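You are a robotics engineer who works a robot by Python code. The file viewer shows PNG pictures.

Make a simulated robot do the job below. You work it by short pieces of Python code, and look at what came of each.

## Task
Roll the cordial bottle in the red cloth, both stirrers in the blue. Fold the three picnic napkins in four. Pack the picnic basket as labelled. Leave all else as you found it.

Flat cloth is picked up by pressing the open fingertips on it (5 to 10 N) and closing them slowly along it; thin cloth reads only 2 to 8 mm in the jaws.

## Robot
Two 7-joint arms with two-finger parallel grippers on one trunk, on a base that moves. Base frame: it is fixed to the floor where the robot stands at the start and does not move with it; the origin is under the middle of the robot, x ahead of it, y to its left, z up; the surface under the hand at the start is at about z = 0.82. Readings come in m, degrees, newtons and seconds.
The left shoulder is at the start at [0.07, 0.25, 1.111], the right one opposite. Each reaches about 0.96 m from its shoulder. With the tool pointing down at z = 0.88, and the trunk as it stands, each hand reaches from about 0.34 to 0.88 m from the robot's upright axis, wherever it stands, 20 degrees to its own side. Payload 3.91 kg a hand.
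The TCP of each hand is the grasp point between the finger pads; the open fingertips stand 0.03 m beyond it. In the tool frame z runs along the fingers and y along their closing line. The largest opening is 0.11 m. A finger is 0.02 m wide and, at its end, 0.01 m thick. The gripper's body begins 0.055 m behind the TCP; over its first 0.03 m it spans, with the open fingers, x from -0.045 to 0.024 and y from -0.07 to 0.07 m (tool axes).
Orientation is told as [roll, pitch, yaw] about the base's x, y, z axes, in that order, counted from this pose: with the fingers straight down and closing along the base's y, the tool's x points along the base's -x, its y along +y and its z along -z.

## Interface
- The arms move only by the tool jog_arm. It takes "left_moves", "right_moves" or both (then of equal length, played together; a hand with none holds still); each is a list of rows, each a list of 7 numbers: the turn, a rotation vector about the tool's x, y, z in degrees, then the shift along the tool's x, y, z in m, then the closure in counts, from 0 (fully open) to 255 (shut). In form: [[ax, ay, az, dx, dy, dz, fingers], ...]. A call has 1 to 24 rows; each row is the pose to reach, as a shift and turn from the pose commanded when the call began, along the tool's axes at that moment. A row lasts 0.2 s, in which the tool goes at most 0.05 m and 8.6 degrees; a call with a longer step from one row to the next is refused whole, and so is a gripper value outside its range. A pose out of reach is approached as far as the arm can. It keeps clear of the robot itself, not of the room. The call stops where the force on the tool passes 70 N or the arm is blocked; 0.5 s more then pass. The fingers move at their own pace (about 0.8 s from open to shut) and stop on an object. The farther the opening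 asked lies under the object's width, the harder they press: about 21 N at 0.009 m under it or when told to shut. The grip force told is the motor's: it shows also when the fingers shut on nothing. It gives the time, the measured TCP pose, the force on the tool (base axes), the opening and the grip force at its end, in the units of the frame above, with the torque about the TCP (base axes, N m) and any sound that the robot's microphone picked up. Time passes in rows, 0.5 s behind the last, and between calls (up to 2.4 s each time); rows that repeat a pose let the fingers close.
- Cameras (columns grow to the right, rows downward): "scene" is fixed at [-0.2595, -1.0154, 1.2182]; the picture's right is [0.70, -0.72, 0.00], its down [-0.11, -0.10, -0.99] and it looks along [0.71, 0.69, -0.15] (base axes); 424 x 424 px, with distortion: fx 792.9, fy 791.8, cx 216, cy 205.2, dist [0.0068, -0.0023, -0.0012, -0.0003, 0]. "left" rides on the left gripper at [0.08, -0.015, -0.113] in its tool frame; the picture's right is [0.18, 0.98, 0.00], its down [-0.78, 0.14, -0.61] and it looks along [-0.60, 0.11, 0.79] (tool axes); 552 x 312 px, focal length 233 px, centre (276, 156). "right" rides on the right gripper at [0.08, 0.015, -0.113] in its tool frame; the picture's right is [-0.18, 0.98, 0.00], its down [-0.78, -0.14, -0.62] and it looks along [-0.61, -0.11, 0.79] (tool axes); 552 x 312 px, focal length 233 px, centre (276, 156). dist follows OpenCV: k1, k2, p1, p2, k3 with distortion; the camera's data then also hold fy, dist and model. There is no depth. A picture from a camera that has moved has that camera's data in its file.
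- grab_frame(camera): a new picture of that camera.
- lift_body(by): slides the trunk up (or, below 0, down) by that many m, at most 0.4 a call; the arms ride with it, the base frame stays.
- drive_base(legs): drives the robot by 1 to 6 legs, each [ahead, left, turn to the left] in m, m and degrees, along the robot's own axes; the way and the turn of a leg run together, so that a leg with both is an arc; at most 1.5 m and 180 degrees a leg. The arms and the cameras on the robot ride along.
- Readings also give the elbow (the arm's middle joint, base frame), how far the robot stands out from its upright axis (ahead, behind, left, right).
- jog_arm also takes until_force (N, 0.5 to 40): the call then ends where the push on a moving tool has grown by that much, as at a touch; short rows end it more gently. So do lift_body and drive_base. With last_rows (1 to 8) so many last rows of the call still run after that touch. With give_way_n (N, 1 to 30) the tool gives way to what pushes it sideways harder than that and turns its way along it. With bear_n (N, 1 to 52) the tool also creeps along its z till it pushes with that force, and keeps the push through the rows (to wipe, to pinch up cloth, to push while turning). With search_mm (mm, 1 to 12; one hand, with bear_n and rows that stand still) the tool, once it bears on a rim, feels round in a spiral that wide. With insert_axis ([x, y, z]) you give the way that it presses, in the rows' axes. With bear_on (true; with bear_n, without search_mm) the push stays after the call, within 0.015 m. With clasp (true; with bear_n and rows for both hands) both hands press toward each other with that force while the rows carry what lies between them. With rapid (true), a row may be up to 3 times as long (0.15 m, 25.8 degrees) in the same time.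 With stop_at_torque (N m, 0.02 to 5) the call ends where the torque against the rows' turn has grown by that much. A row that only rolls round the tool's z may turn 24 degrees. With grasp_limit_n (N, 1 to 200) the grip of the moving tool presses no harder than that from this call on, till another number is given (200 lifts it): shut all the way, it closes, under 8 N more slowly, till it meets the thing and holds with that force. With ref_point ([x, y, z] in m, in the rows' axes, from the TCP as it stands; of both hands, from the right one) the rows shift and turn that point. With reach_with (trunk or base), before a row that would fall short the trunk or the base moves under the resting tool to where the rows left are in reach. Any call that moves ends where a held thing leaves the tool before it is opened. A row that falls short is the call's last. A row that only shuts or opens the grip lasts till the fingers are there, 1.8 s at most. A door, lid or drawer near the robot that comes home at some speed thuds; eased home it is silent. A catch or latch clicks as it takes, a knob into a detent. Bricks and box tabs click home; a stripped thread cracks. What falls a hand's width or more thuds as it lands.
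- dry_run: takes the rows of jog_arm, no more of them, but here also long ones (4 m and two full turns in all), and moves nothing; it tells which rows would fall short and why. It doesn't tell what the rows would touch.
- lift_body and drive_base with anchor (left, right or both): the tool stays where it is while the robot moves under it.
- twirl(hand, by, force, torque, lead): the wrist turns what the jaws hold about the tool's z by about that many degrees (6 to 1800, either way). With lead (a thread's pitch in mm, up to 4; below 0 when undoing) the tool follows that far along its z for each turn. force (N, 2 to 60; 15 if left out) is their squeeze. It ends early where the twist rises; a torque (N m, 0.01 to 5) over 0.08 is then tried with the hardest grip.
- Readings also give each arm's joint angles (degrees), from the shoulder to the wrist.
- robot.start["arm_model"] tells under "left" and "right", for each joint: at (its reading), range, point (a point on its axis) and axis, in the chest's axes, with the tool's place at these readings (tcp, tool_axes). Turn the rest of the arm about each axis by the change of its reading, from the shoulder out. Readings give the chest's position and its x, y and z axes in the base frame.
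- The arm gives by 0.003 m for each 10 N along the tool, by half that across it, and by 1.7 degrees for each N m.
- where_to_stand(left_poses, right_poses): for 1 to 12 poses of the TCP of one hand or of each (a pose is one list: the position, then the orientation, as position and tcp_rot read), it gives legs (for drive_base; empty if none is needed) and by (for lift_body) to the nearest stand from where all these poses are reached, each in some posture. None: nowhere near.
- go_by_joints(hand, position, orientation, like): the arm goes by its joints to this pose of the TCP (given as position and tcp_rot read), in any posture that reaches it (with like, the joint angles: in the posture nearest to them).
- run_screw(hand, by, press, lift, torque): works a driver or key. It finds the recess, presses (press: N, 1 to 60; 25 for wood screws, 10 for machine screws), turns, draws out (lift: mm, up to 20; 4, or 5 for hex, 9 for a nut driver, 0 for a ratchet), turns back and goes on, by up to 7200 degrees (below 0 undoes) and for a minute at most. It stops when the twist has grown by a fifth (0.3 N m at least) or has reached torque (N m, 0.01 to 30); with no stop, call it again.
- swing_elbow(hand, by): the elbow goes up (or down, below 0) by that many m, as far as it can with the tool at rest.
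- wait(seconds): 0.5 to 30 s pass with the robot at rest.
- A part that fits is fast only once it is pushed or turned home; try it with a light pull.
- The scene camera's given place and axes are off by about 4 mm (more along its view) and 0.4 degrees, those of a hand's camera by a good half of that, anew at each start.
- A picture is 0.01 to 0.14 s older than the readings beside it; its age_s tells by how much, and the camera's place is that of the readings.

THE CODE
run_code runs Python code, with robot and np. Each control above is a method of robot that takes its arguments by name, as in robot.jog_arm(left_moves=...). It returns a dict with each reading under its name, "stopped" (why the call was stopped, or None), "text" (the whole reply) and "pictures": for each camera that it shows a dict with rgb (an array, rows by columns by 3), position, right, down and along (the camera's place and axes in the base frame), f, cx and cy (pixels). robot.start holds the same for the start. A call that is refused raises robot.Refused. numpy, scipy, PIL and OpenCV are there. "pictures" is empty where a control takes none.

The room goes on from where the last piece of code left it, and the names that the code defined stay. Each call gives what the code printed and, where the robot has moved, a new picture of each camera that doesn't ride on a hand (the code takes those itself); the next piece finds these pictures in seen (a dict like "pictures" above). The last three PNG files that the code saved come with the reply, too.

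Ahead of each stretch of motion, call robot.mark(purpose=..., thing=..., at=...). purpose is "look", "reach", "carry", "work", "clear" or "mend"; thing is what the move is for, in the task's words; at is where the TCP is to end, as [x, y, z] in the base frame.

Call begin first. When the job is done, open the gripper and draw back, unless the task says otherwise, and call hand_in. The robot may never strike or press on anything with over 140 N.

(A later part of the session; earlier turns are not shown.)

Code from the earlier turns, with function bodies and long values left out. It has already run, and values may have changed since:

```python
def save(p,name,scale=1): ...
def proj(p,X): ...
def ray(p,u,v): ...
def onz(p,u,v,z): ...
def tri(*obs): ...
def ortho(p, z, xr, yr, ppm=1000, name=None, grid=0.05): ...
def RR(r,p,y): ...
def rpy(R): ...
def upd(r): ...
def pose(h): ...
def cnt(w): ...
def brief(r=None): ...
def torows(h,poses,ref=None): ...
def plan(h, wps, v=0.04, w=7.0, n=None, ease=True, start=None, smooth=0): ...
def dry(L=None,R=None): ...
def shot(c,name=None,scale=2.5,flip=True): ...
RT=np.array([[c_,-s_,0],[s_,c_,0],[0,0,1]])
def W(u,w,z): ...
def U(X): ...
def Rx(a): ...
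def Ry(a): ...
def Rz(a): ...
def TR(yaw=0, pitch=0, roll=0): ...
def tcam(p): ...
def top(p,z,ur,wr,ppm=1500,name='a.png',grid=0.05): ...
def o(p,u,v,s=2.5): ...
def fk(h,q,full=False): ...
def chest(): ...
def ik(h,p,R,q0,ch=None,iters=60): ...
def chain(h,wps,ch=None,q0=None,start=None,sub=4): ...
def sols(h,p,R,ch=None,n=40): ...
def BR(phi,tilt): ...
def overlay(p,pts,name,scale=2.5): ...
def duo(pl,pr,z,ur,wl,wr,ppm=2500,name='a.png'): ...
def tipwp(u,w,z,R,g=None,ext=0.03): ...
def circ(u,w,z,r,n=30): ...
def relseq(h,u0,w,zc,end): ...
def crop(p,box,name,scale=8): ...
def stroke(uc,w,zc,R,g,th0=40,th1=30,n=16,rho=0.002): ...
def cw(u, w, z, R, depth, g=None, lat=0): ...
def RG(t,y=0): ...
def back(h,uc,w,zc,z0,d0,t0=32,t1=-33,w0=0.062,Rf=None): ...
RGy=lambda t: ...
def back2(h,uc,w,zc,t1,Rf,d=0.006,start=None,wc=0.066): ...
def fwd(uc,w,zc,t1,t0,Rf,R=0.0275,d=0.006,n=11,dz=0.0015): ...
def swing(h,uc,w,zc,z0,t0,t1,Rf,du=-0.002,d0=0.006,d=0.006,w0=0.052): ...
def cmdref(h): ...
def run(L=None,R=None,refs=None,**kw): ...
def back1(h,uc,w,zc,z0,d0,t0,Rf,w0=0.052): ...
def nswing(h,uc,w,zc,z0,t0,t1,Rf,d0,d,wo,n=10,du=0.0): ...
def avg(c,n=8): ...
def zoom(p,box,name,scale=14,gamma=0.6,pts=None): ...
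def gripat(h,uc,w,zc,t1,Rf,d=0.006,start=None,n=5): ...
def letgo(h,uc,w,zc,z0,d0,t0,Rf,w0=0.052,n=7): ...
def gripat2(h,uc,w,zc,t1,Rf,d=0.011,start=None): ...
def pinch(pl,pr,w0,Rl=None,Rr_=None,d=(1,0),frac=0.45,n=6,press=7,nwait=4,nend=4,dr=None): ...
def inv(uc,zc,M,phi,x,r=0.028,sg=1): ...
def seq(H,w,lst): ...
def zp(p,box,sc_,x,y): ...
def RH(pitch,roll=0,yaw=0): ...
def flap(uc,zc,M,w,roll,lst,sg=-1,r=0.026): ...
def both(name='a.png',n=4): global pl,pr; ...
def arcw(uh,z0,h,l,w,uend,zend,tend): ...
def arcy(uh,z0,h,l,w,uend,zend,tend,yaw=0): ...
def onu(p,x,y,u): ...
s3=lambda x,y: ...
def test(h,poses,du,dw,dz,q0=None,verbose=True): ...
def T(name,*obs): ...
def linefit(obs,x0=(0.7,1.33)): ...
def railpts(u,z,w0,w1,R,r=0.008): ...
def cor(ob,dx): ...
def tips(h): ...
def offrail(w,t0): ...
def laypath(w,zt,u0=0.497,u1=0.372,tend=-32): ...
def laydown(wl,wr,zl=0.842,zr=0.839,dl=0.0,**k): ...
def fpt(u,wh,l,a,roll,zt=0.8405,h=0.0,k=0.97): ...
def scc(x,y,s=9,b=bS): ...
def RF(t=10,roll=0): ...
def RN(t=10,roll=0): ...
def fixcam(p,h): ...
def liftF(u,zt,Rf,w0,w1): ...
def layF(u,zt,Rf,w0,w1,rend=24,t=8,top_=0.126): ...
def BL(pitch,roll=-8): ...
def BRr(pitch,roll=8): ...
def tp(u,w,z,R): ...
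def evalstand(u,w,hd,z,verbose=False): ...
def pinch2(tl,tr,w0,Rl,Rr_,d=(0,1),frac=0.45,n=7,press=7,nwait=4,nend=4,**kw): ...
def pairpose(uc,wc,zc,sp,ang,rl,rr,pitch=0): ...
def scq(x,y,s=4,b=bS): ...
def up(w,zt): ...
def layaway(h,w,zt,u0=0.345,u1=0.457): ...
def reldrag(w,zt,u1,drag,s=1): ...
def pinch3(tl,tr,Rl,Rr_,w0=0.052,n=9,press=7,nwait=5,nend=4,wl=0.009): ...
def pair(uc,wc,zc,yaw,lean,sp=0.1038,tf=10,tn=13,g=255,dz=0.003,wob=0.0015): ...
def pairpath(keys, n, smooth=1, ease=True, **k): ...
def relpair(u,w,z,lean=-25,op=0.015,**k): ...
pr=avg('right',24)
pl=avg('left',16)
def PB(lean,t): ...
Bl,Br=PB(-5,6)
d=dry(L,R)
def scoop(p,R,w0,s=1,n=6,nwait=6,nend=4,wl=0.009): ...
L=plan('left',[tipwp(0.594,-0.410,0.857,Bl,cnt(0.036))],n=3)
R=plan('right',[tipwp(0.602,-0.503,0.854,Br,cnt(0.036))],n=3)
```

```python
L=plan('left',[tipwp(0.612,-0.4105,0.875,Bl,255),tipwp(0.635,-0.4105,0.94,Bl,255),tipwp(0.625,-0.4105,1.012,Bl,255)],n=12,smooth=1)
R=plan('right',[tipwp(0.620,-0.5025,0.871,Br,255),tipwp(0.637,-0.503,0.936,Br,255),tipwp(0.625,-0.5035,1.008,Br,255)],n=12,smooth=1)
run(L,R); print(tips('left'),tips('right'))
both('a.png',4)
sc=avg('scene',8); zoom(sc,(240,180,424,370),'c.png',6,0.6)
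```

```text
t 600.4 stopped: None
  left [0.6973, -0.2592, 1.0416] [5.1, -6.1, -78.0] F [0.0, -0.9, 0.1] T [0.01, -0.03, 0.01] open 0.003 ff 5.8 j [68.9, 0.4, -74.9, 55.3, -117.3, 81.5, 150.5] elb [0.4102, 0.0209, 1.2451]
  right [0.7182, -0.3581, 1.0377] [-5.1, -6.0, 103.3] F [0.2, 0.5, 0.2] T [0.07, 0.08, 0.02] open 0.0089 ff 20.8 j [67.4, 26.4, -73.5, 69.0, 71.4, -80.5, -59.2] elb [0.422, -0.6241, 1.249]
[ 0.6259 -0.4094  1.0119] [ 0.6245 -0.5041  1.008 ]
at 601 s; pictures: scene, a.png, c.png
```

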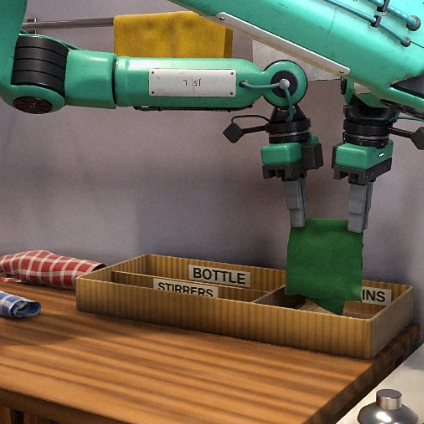

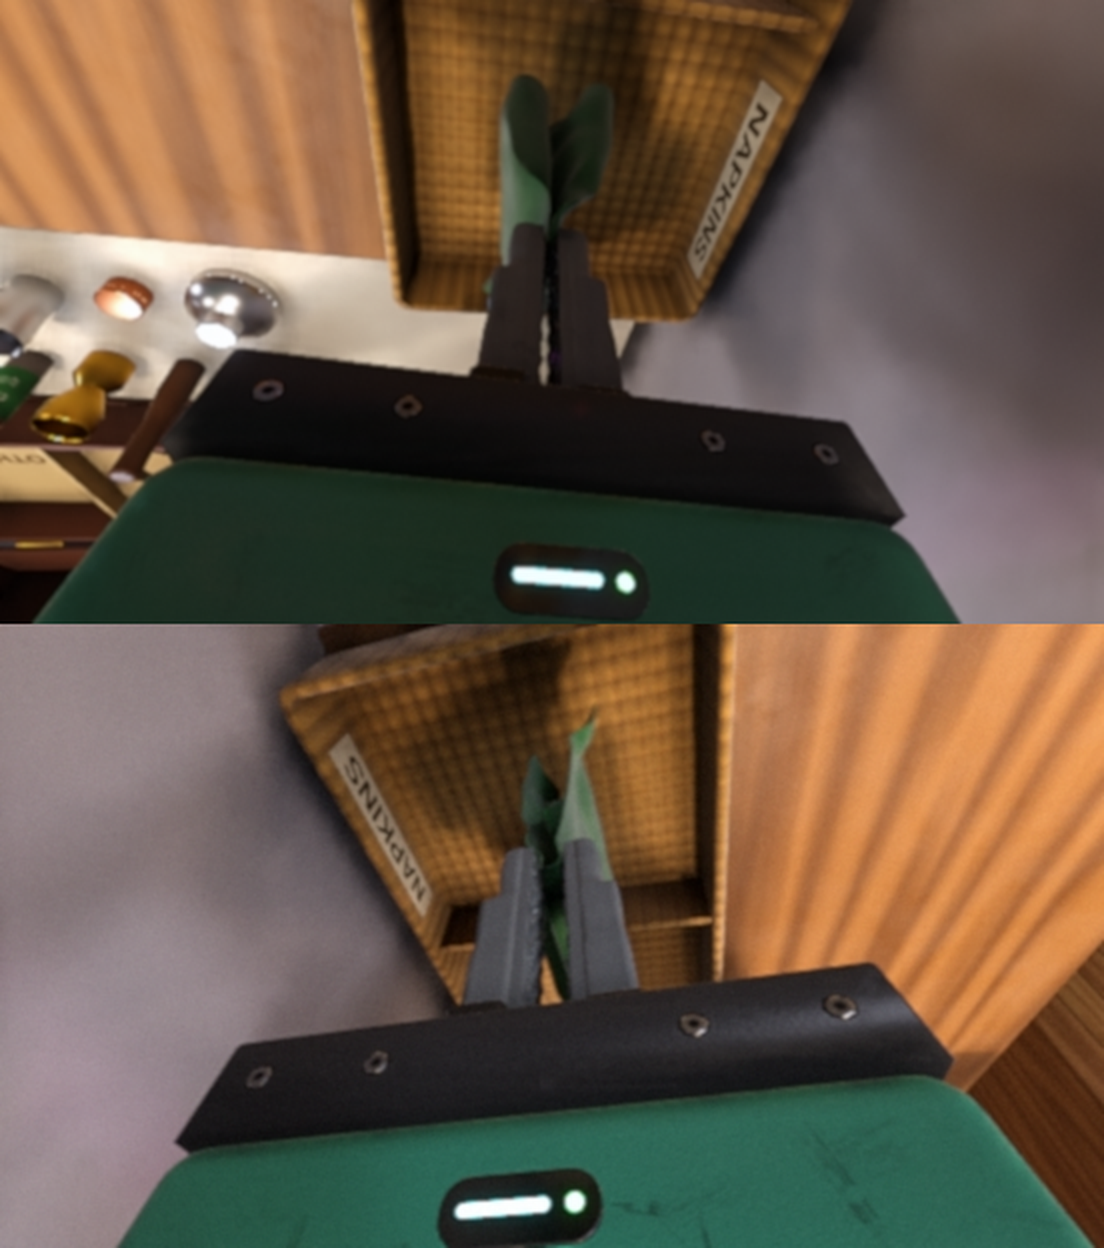

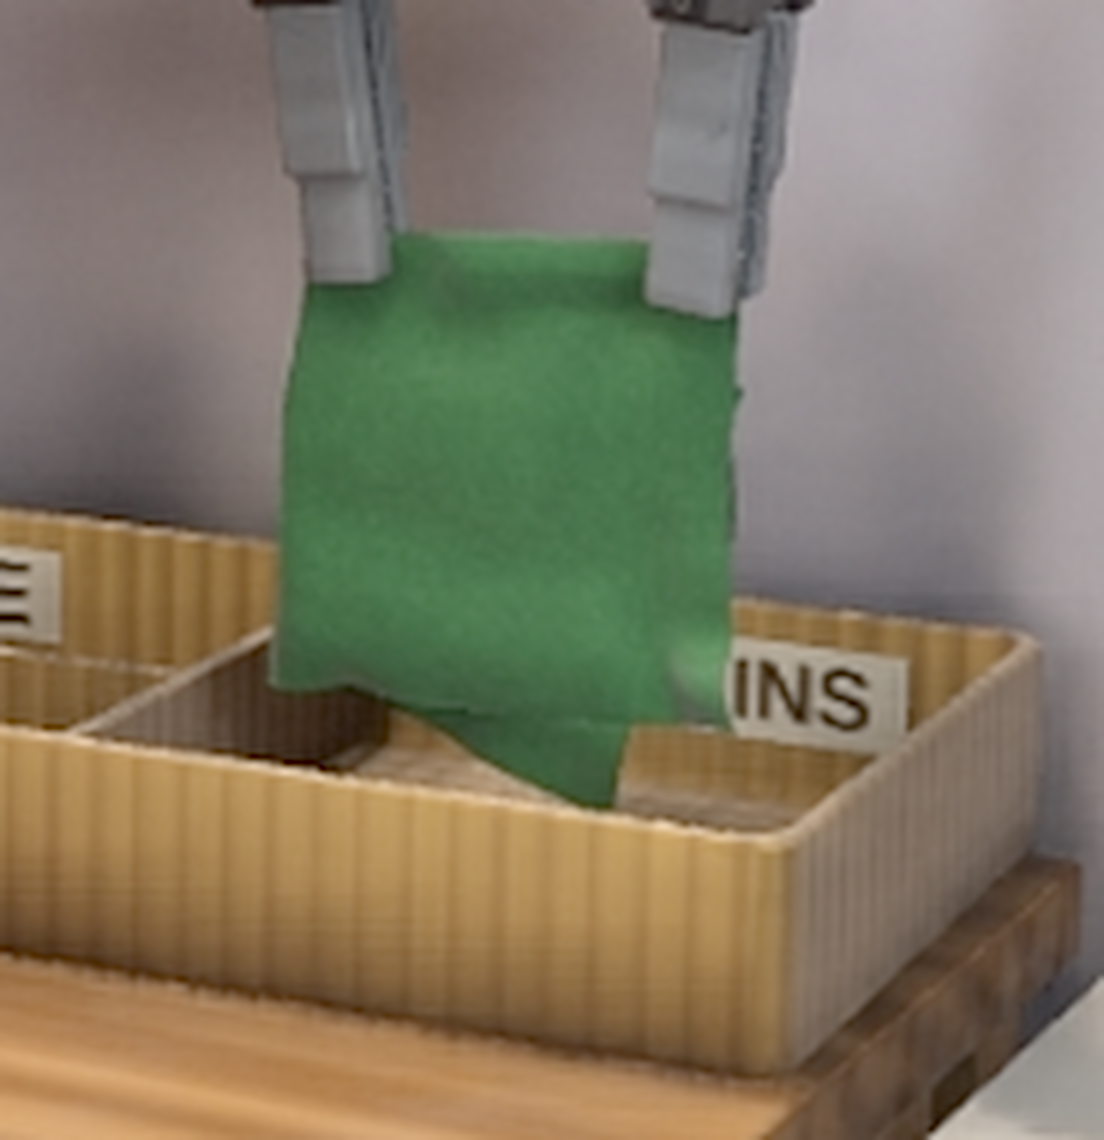

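```python
pl=avg('left',16); zoom(pl,(225,25,325,165),'a.png',9,0.45)
pr=avg('right',16); zoom(pr,(235,30,330,195),'b.png',8,0.45)
sc=avg('scene',16); zoom(sc,(275,205,375,325),'c.png',10,0.45)
for x,y in[(275,685),(730,727),(612,808),(628,728),(420,712),(400,235),(650,245)]:
    print(x,y,onu(sc,240+x/6-0.5-1.7,180+y/6-0.5-3.4,0.62).round(3))
```

```text
275 685 [ 0.62  -0.389  0.896]
730 727 [ 0.62  -0.515  0.903]
612 808 [ 0.62  -0.484  0.877]
628 728 [ 0.62  -0.488  0.899]
420 712 [ 0.62  -0.431  0.895]
400 235 [ 0.62  -0.423  1.02 ]
650 245 [ 0.62  -0.491  1.023]
at 601 s; pictures: a.png, b.png, c.png
```

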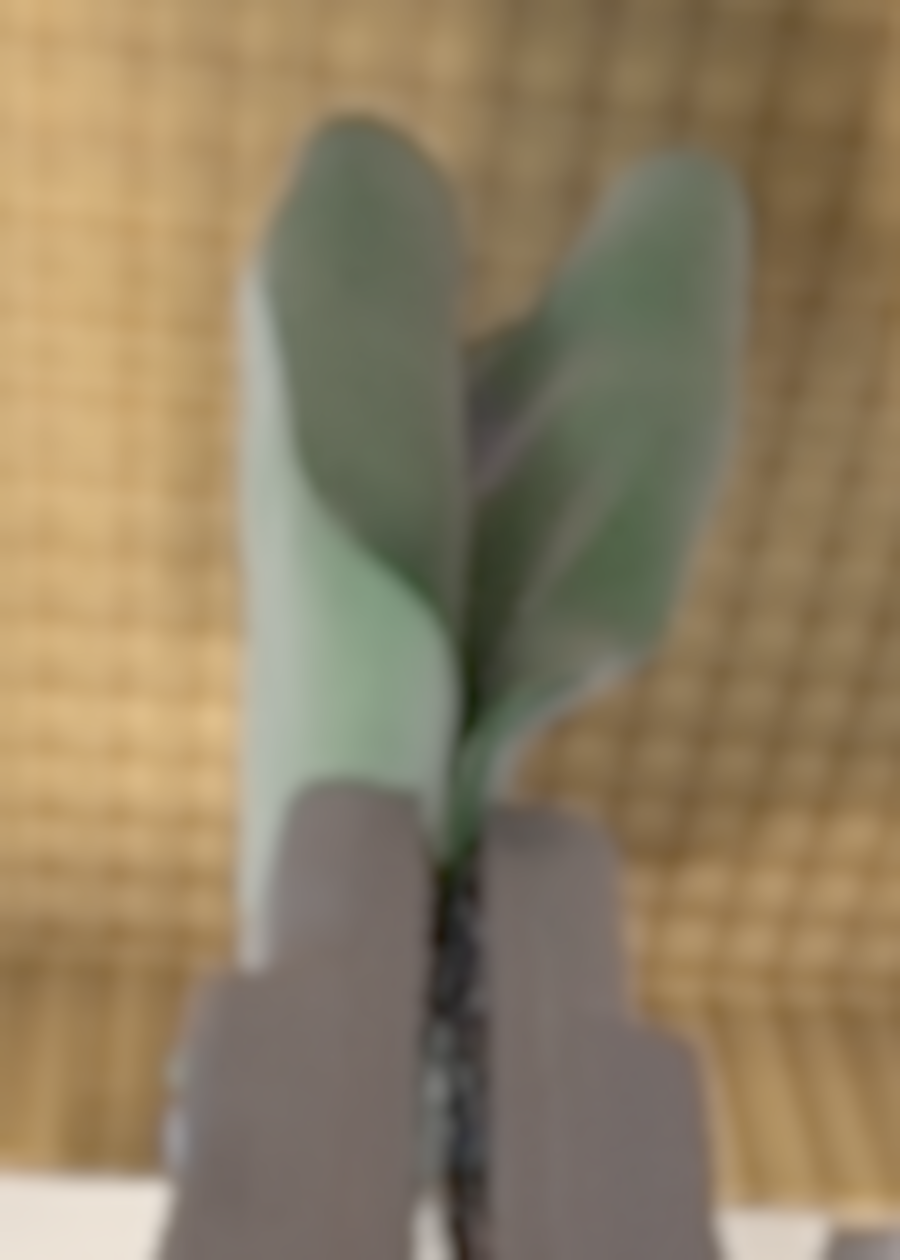

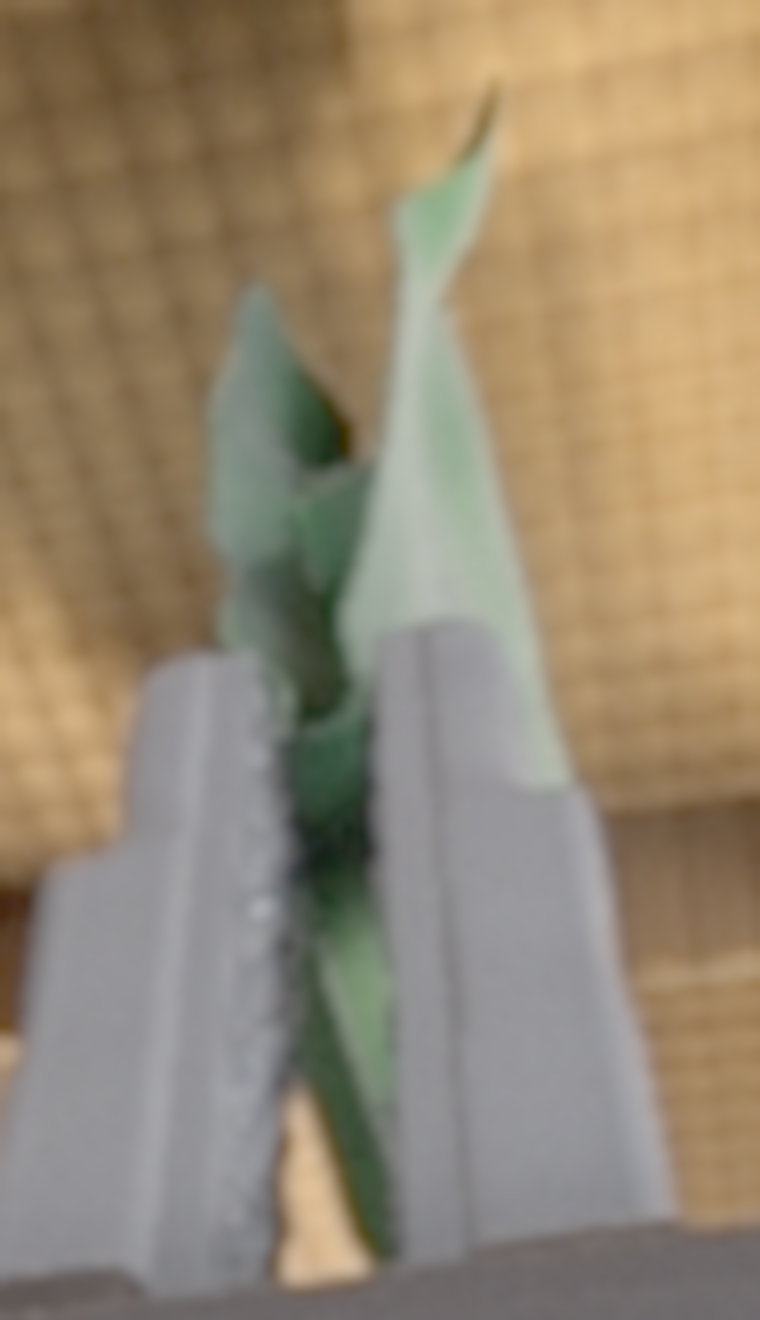

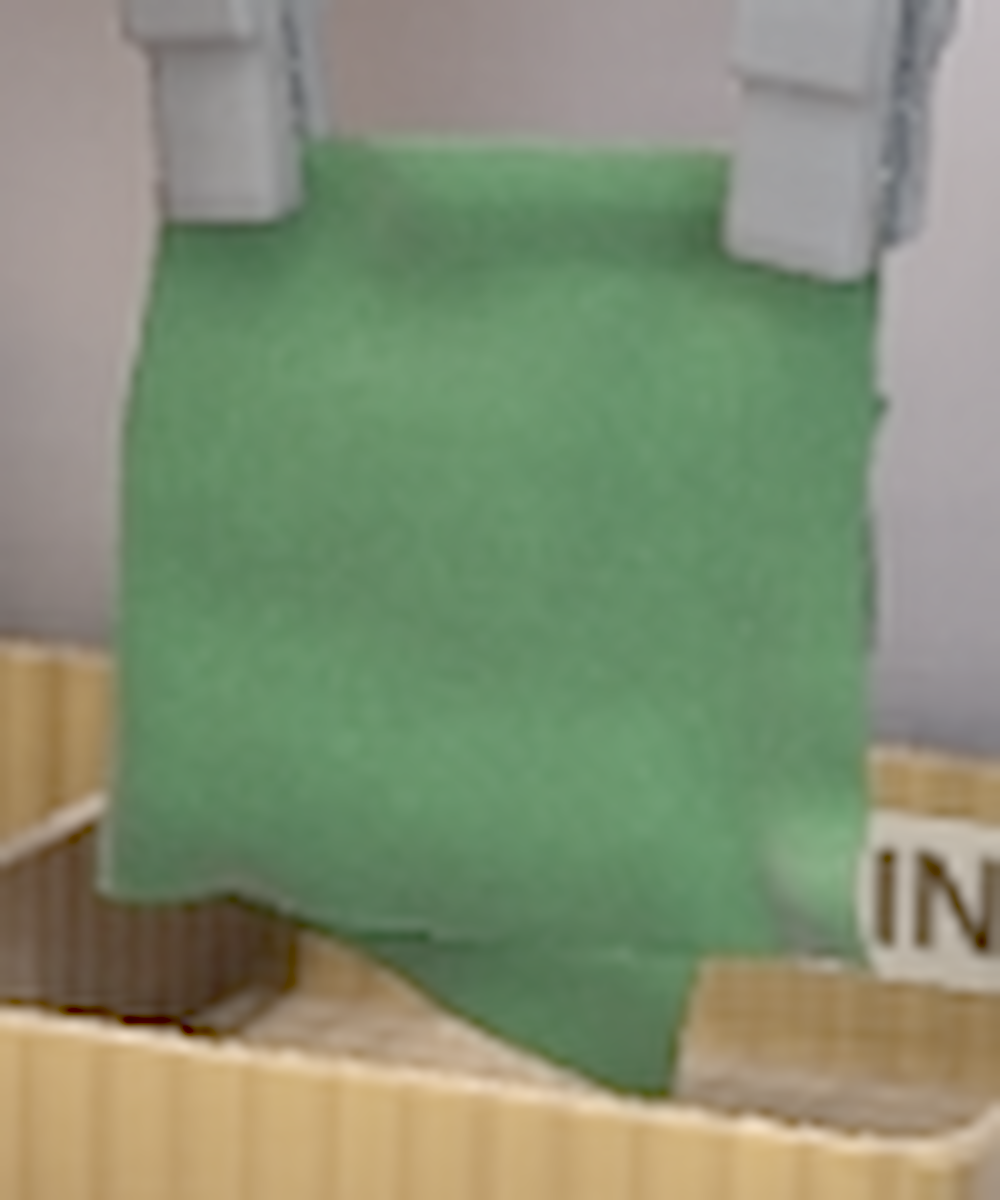

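```python
def tiltpair(a,zl,b=0,u=0.625,wl=-0.4105,sp=0.093,adv=0,gr=255,gl=255):
    # a: slope of the fold (right end lower), b: turn of the left hand
    pl_=np.array([u,wl,zl]); A=Rx(a); B=Rx(b)
    Rr2=RT@A@RT.T@Br; Rl2=RT@B@RT.T@Bl
    ap=pl_+B@np.array([0,-0.008,0.010])
    pr_=ap+A@np.array([0,-sp+0.008,-0.010])+np.array([0,0,-0.004])+adv*(RT.T@Rr2[:,2])
    return tipwp(*pl_,Rl2,gl),tipwp(*pr_,Rr2,gr)
s=np.r_[np.cumsum([0.55,1,1,1,1,1,0.7,0.3])]; s/=s[-1]
P=[tiltpair(30*t,1.012+0.065*t,6*t) for t in s]
L=[p[0] for p in P]; R=[p[1] for p in P]
print(U(R[0][0]+0.03*R[0][1][:,2]),U(R[-1][0]+0.03*R[-1][1][:,2]),U(R[-1][1][:,2]))
d=dry(L,R)
if 'every row' in d['text']:
    robot.mark(purpose='mend',thing='green napkin',at=list(map(float,R[-1][0])))
    run(L,R)
    both('a.png',4)
    sc=avg('scene',12); zoom(sc,(250,160,400,325),'c.png',7,0.5)
```

```text
[ 0.625  -0.5031  1.0097] [ 0.625  -0.4881  1.0309] [ 0.0867  0.5859 -0.8057]
every row is in reach
t 602.8 stopped: None
  left [0.6967, -0.2635, 1.1072] [4.9, -0.3, -77.5] F [0.3, -0.5, -0.2] T [0.01, 0.04, 0.01] open 0.003 ff 5.6 j [74.8, -1.7, -75.0, 55.1, -115.7, 90.7, 152.4] elb [0.422, 0.007, 1.285]
  right [0.7187, -0.3569, 1.0553] [-4.9, -36.0, 103.1] F [0.7, 0.3, 0.4] T [0.06, 0.09, 0.07] open 0.0089 ff 20.7 j [60.2, 29.3, -59.5, 64.0, 93.5, -75.2, -74.2] elb [0.3971, -0.646, 1.2161]
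at 603 s; pictures: scene, a.png, c.png
```

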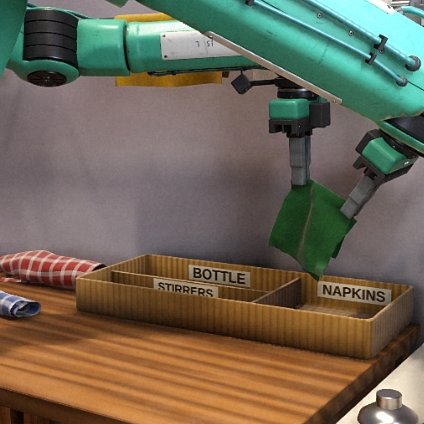

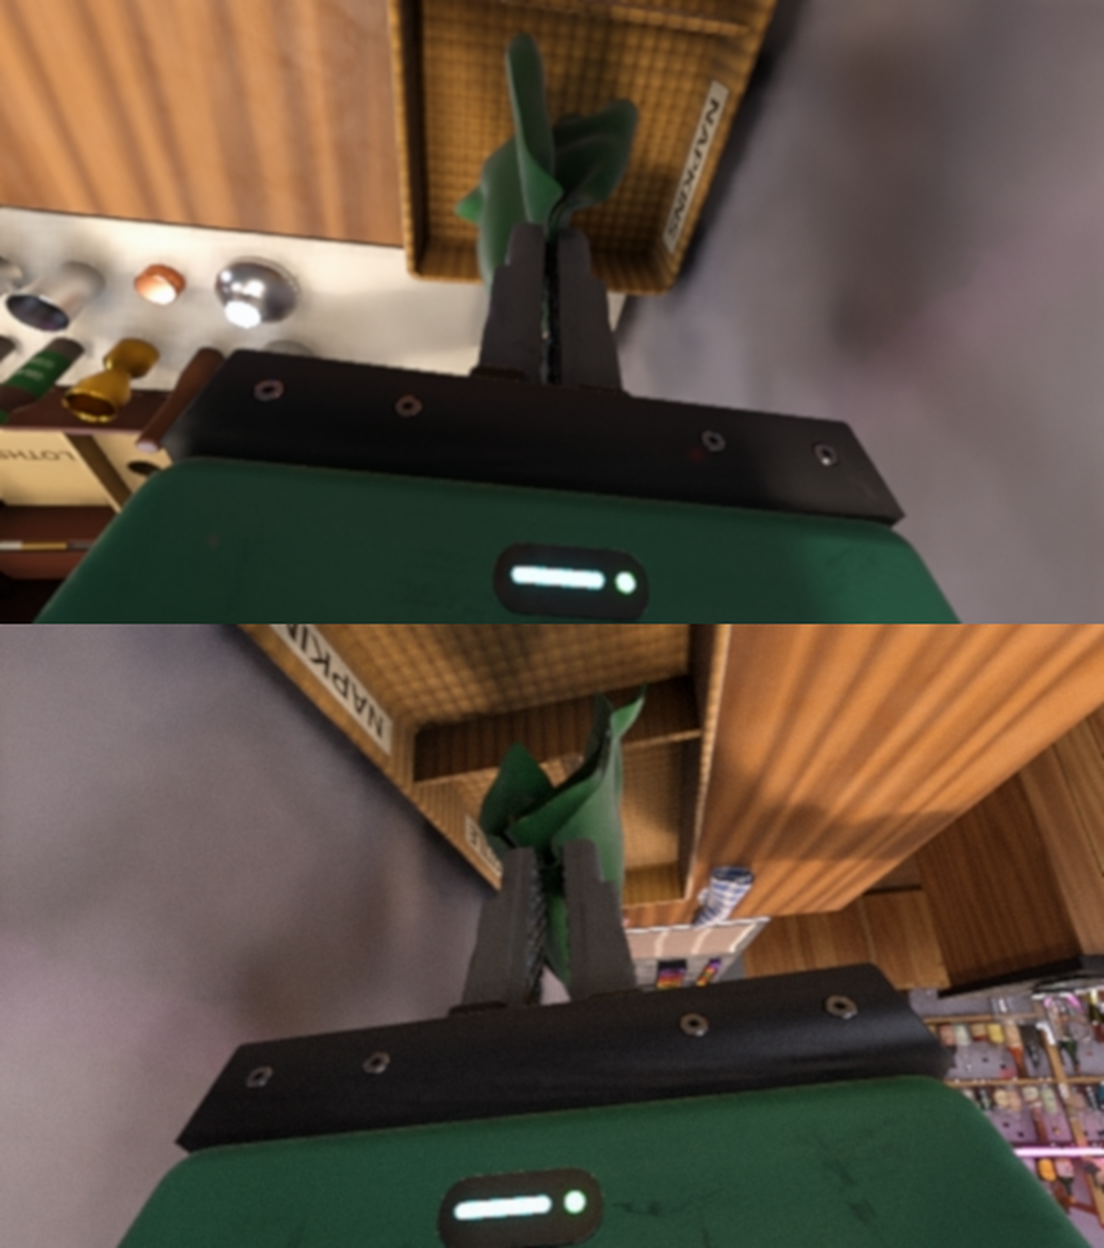

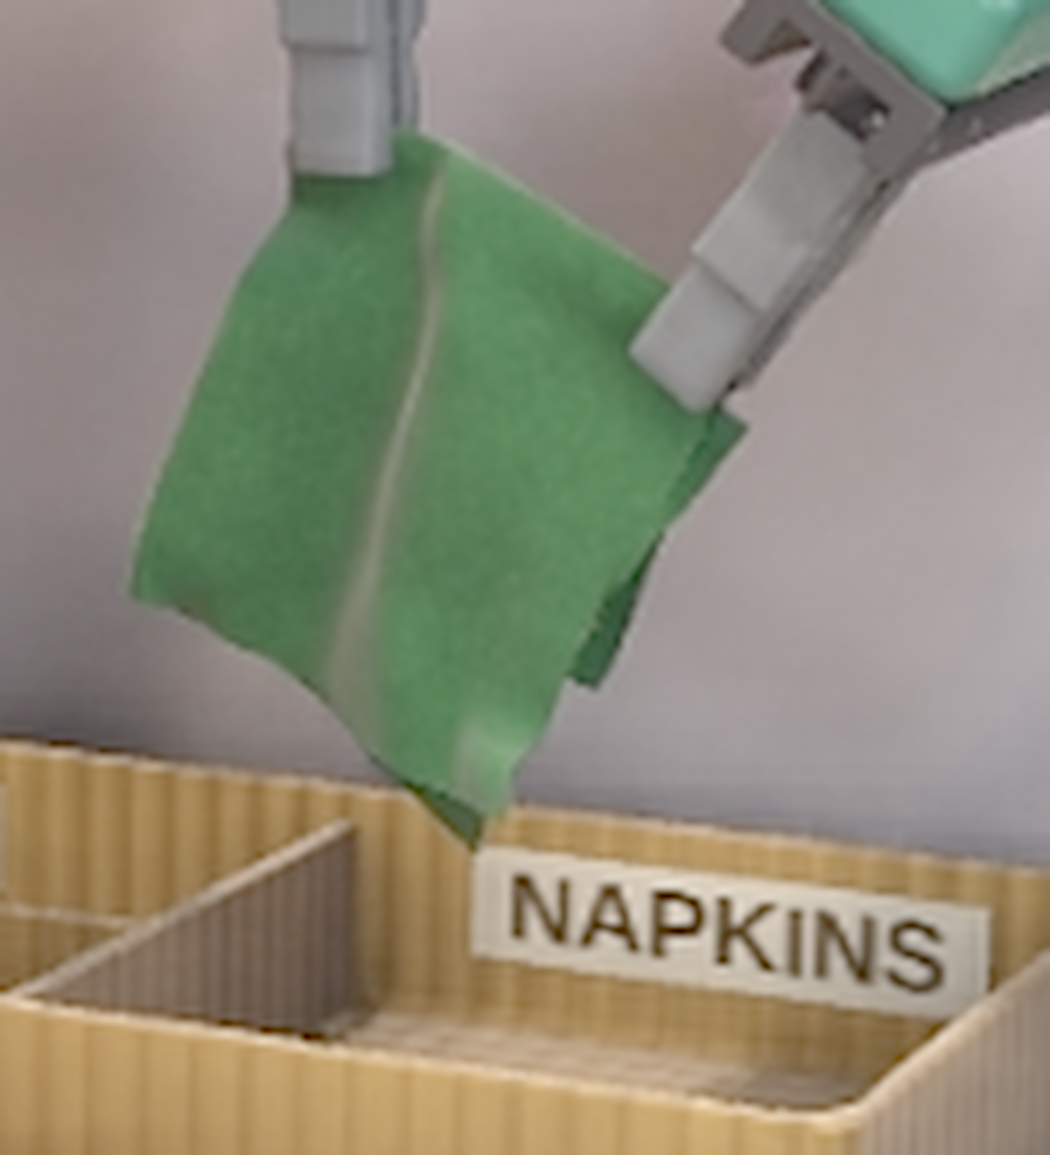

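```python
s=np.r_[np.cumsum([0.6,1,1,0.7,0.3])]; s/=s[-1]
P=[tiltpair(30+14*t,1.077+0.012*t,6+12*t) for t in s]
P+=[tiltpair(44,1.089,18,adv=a,gr=cnt(o_)) for a,o_ in[(0,0.018),(0.002,0.026),(0.006,0.028),(0.011,0.028),(0.013,0.028)]]
L=[p[0] for p in P]; R=[p[1] for p in P]
d=dry(L,R)
if 'every row' in d['text']:
    run(L[:5],R[:5],quiet=True)
    run(None,R[5:])
    both('a.png',4)
    sc=avg('scene',12); zoom(sc,(250,160,400,325),'c.png',7,0.5)
    pr=avg('right',12); zoom(pr,(215,20,345,195),'b.png',7,0.45)
```

```text
every row is in reach
t 606.5 stopped: None
  left [0.6997, -0.2698, 1.1179] [5.0, 12.3, -77.9] F [-0.1, -0.2, -0.1] T [0.01, 0.01, 0.02] open 0.003 ff 6.2 j [78.7, -9.7, -79.7, 43.5, -117.1, 98.0, 148.9] elb [0.4238, -0.049, 1.3122]
  right [0.716, -0.3392, 1.0361] [-5.2, -49.8, 103.5] F [1.0, -0.1, 0.3] T [0.03, 0.08, 0.09] open 0.0281 ff 0.0 j [54.9, 26.3, -52.8, 57.9, 102.2, -74.3, -83.2] elb [0.3871, -0.6289, 1.1849]
at 607 s; pictures: scene, a.png, c.png, b.png
```

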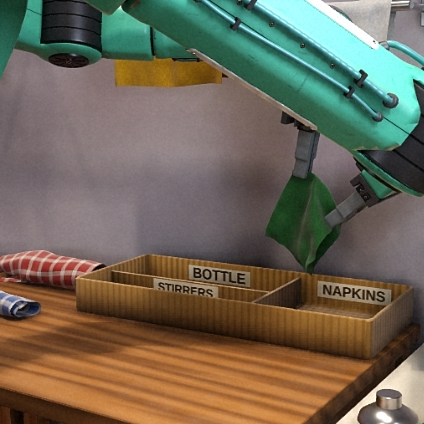

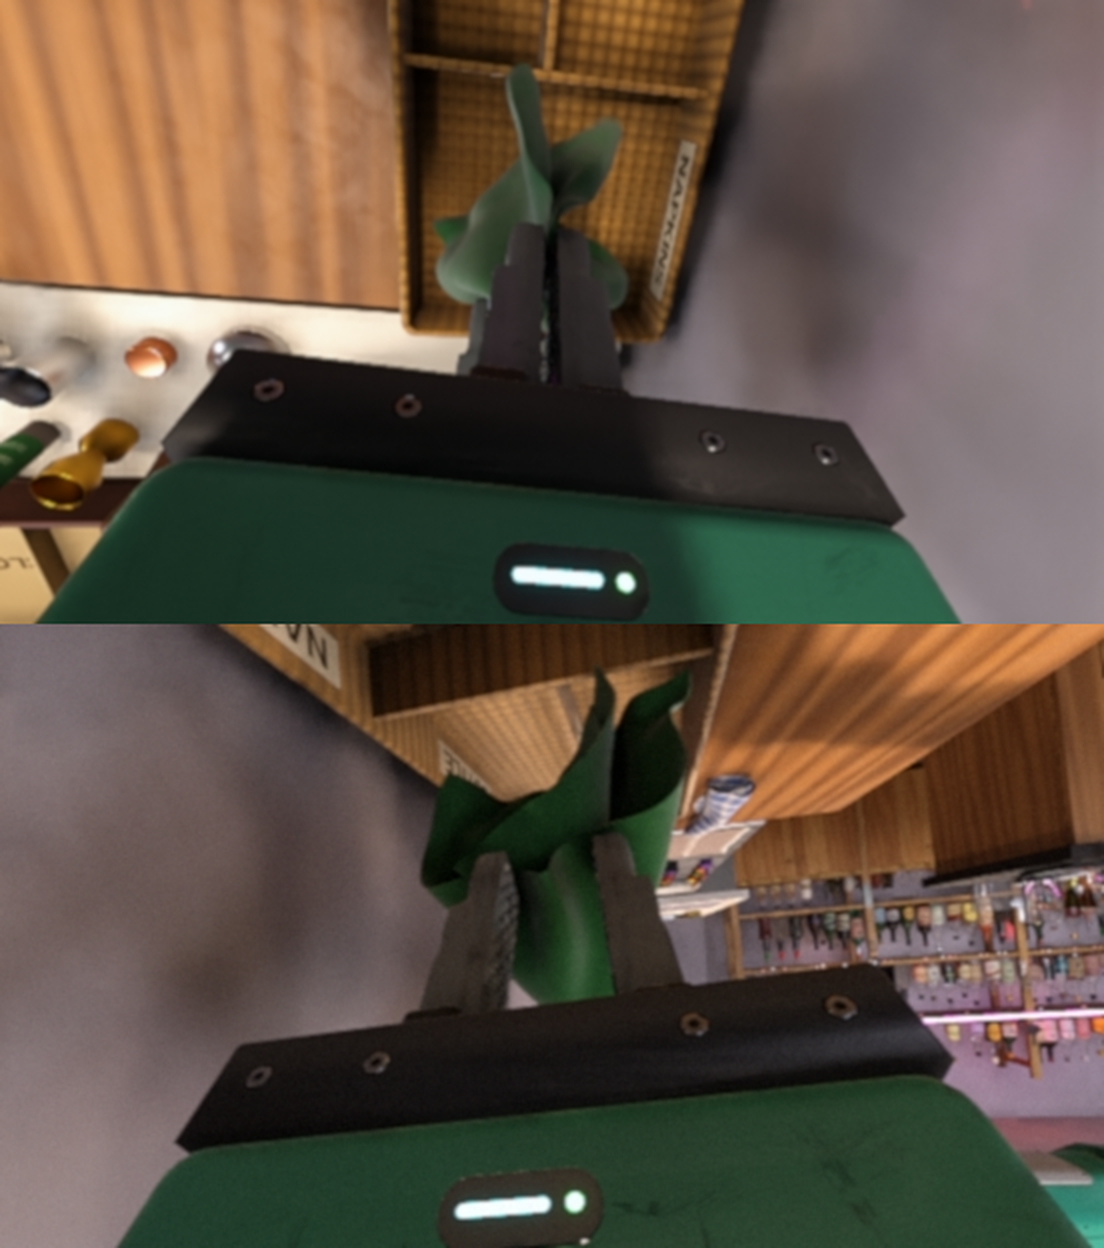

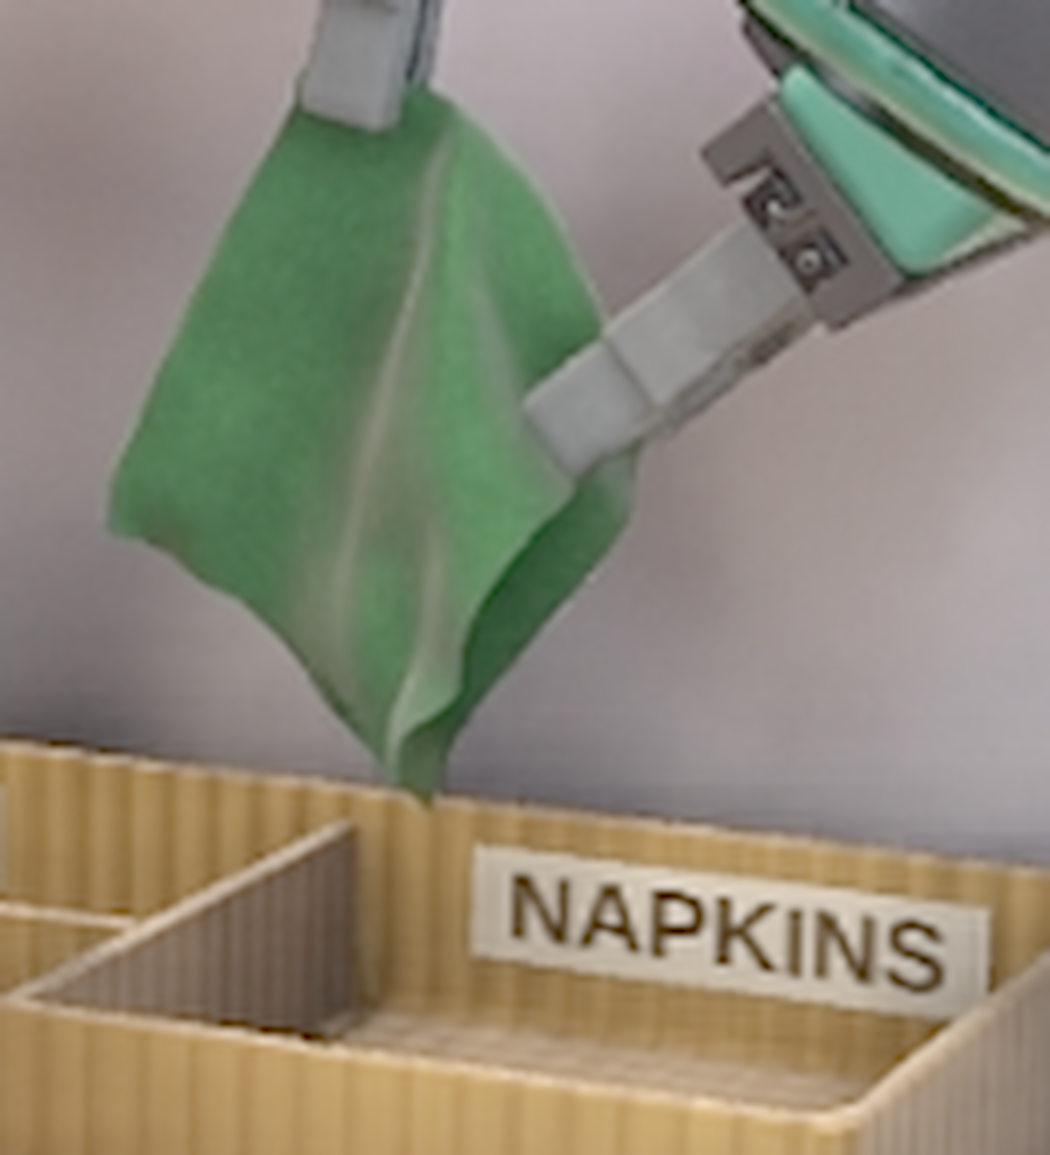

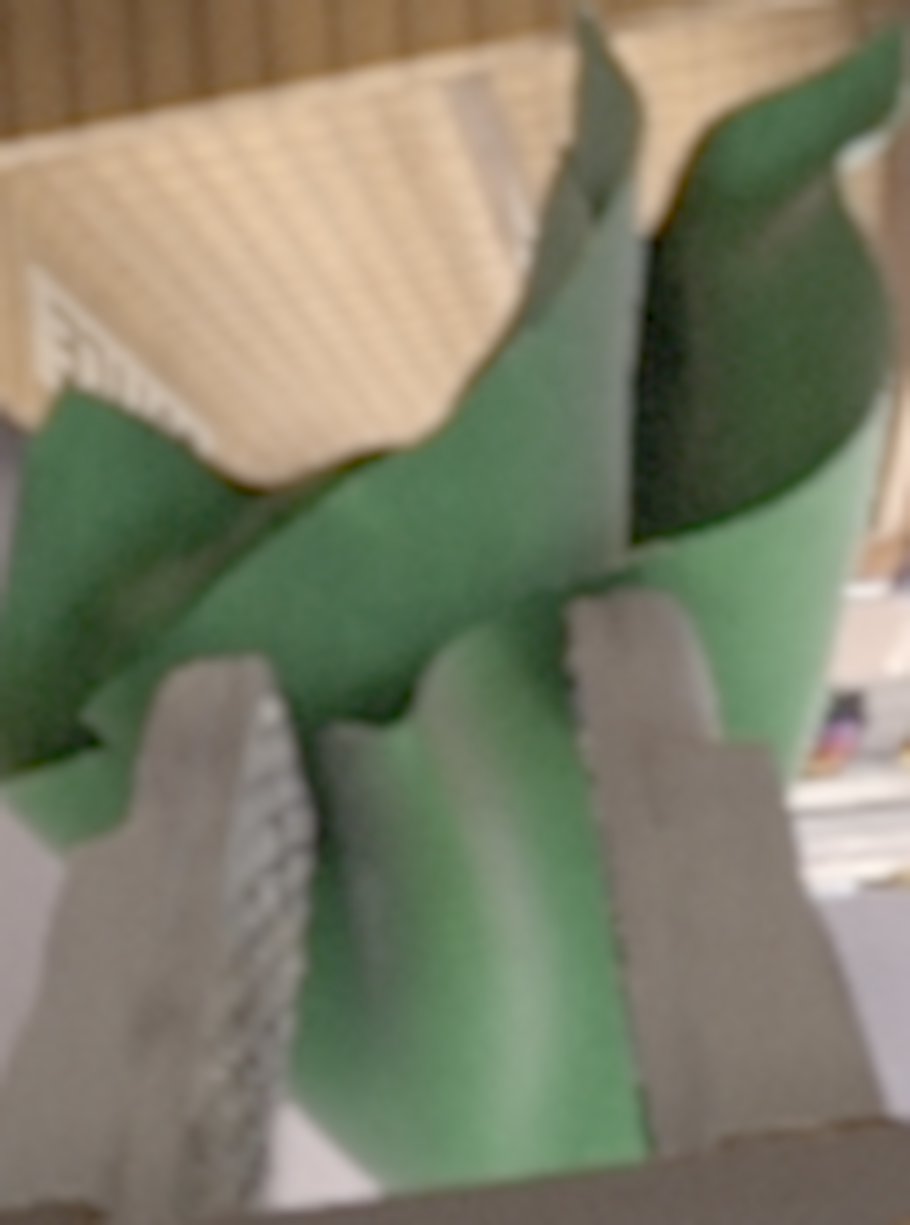

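```python
R=[tiltpair(44,1.089,18,adv=a,gr=cnt(o_))[1] for a,o_ in[(0.006,0.034),(-0.003,0.05),(-0.010,0.068),(-0.013,0.085),(-0.013,0.085),(-0.013,0.085)]]
run(None,R)
pl=avg('left',6); zoom(pl,(200,20,345,195),'a.png',6,0.45)
sc=avg('scene',12); zoom(sc,(250,160,400,325),'c.png',7,0.5)
pr=avg('right',12); zoom(pr,(170,10,380,195),'b.png',6,0.45)
```

```text
t 608.3 stopped: None
  left [0.6997, -0.2698, 1.1178] [4.9, 12.3, -77.9] F [-0.2, 0.0, 0.0] T [-0.02, -0.01, 0.01] open 0.003 ff 5.5 j [78.7, -9.7, -79.7, 43.5, -117.1, 98.0, 148.9] elb [0.4238, -0.049, 1.3122]
  right [0.7178, -0.3594, 1.0537] [-6.0, -49.7, 103.6] F [1.0, 0.1, 0.2] T [0.02, 0.09, 0.09] open 0.0848 ff 0.0 j [55.2, 28.6, -51.6, 59.8, 102.7, -75.4, -82.5] elb [0.384, -0.644, 1.1901]
at 609 s; pictures: scene, a.png, c.png, b.png
```

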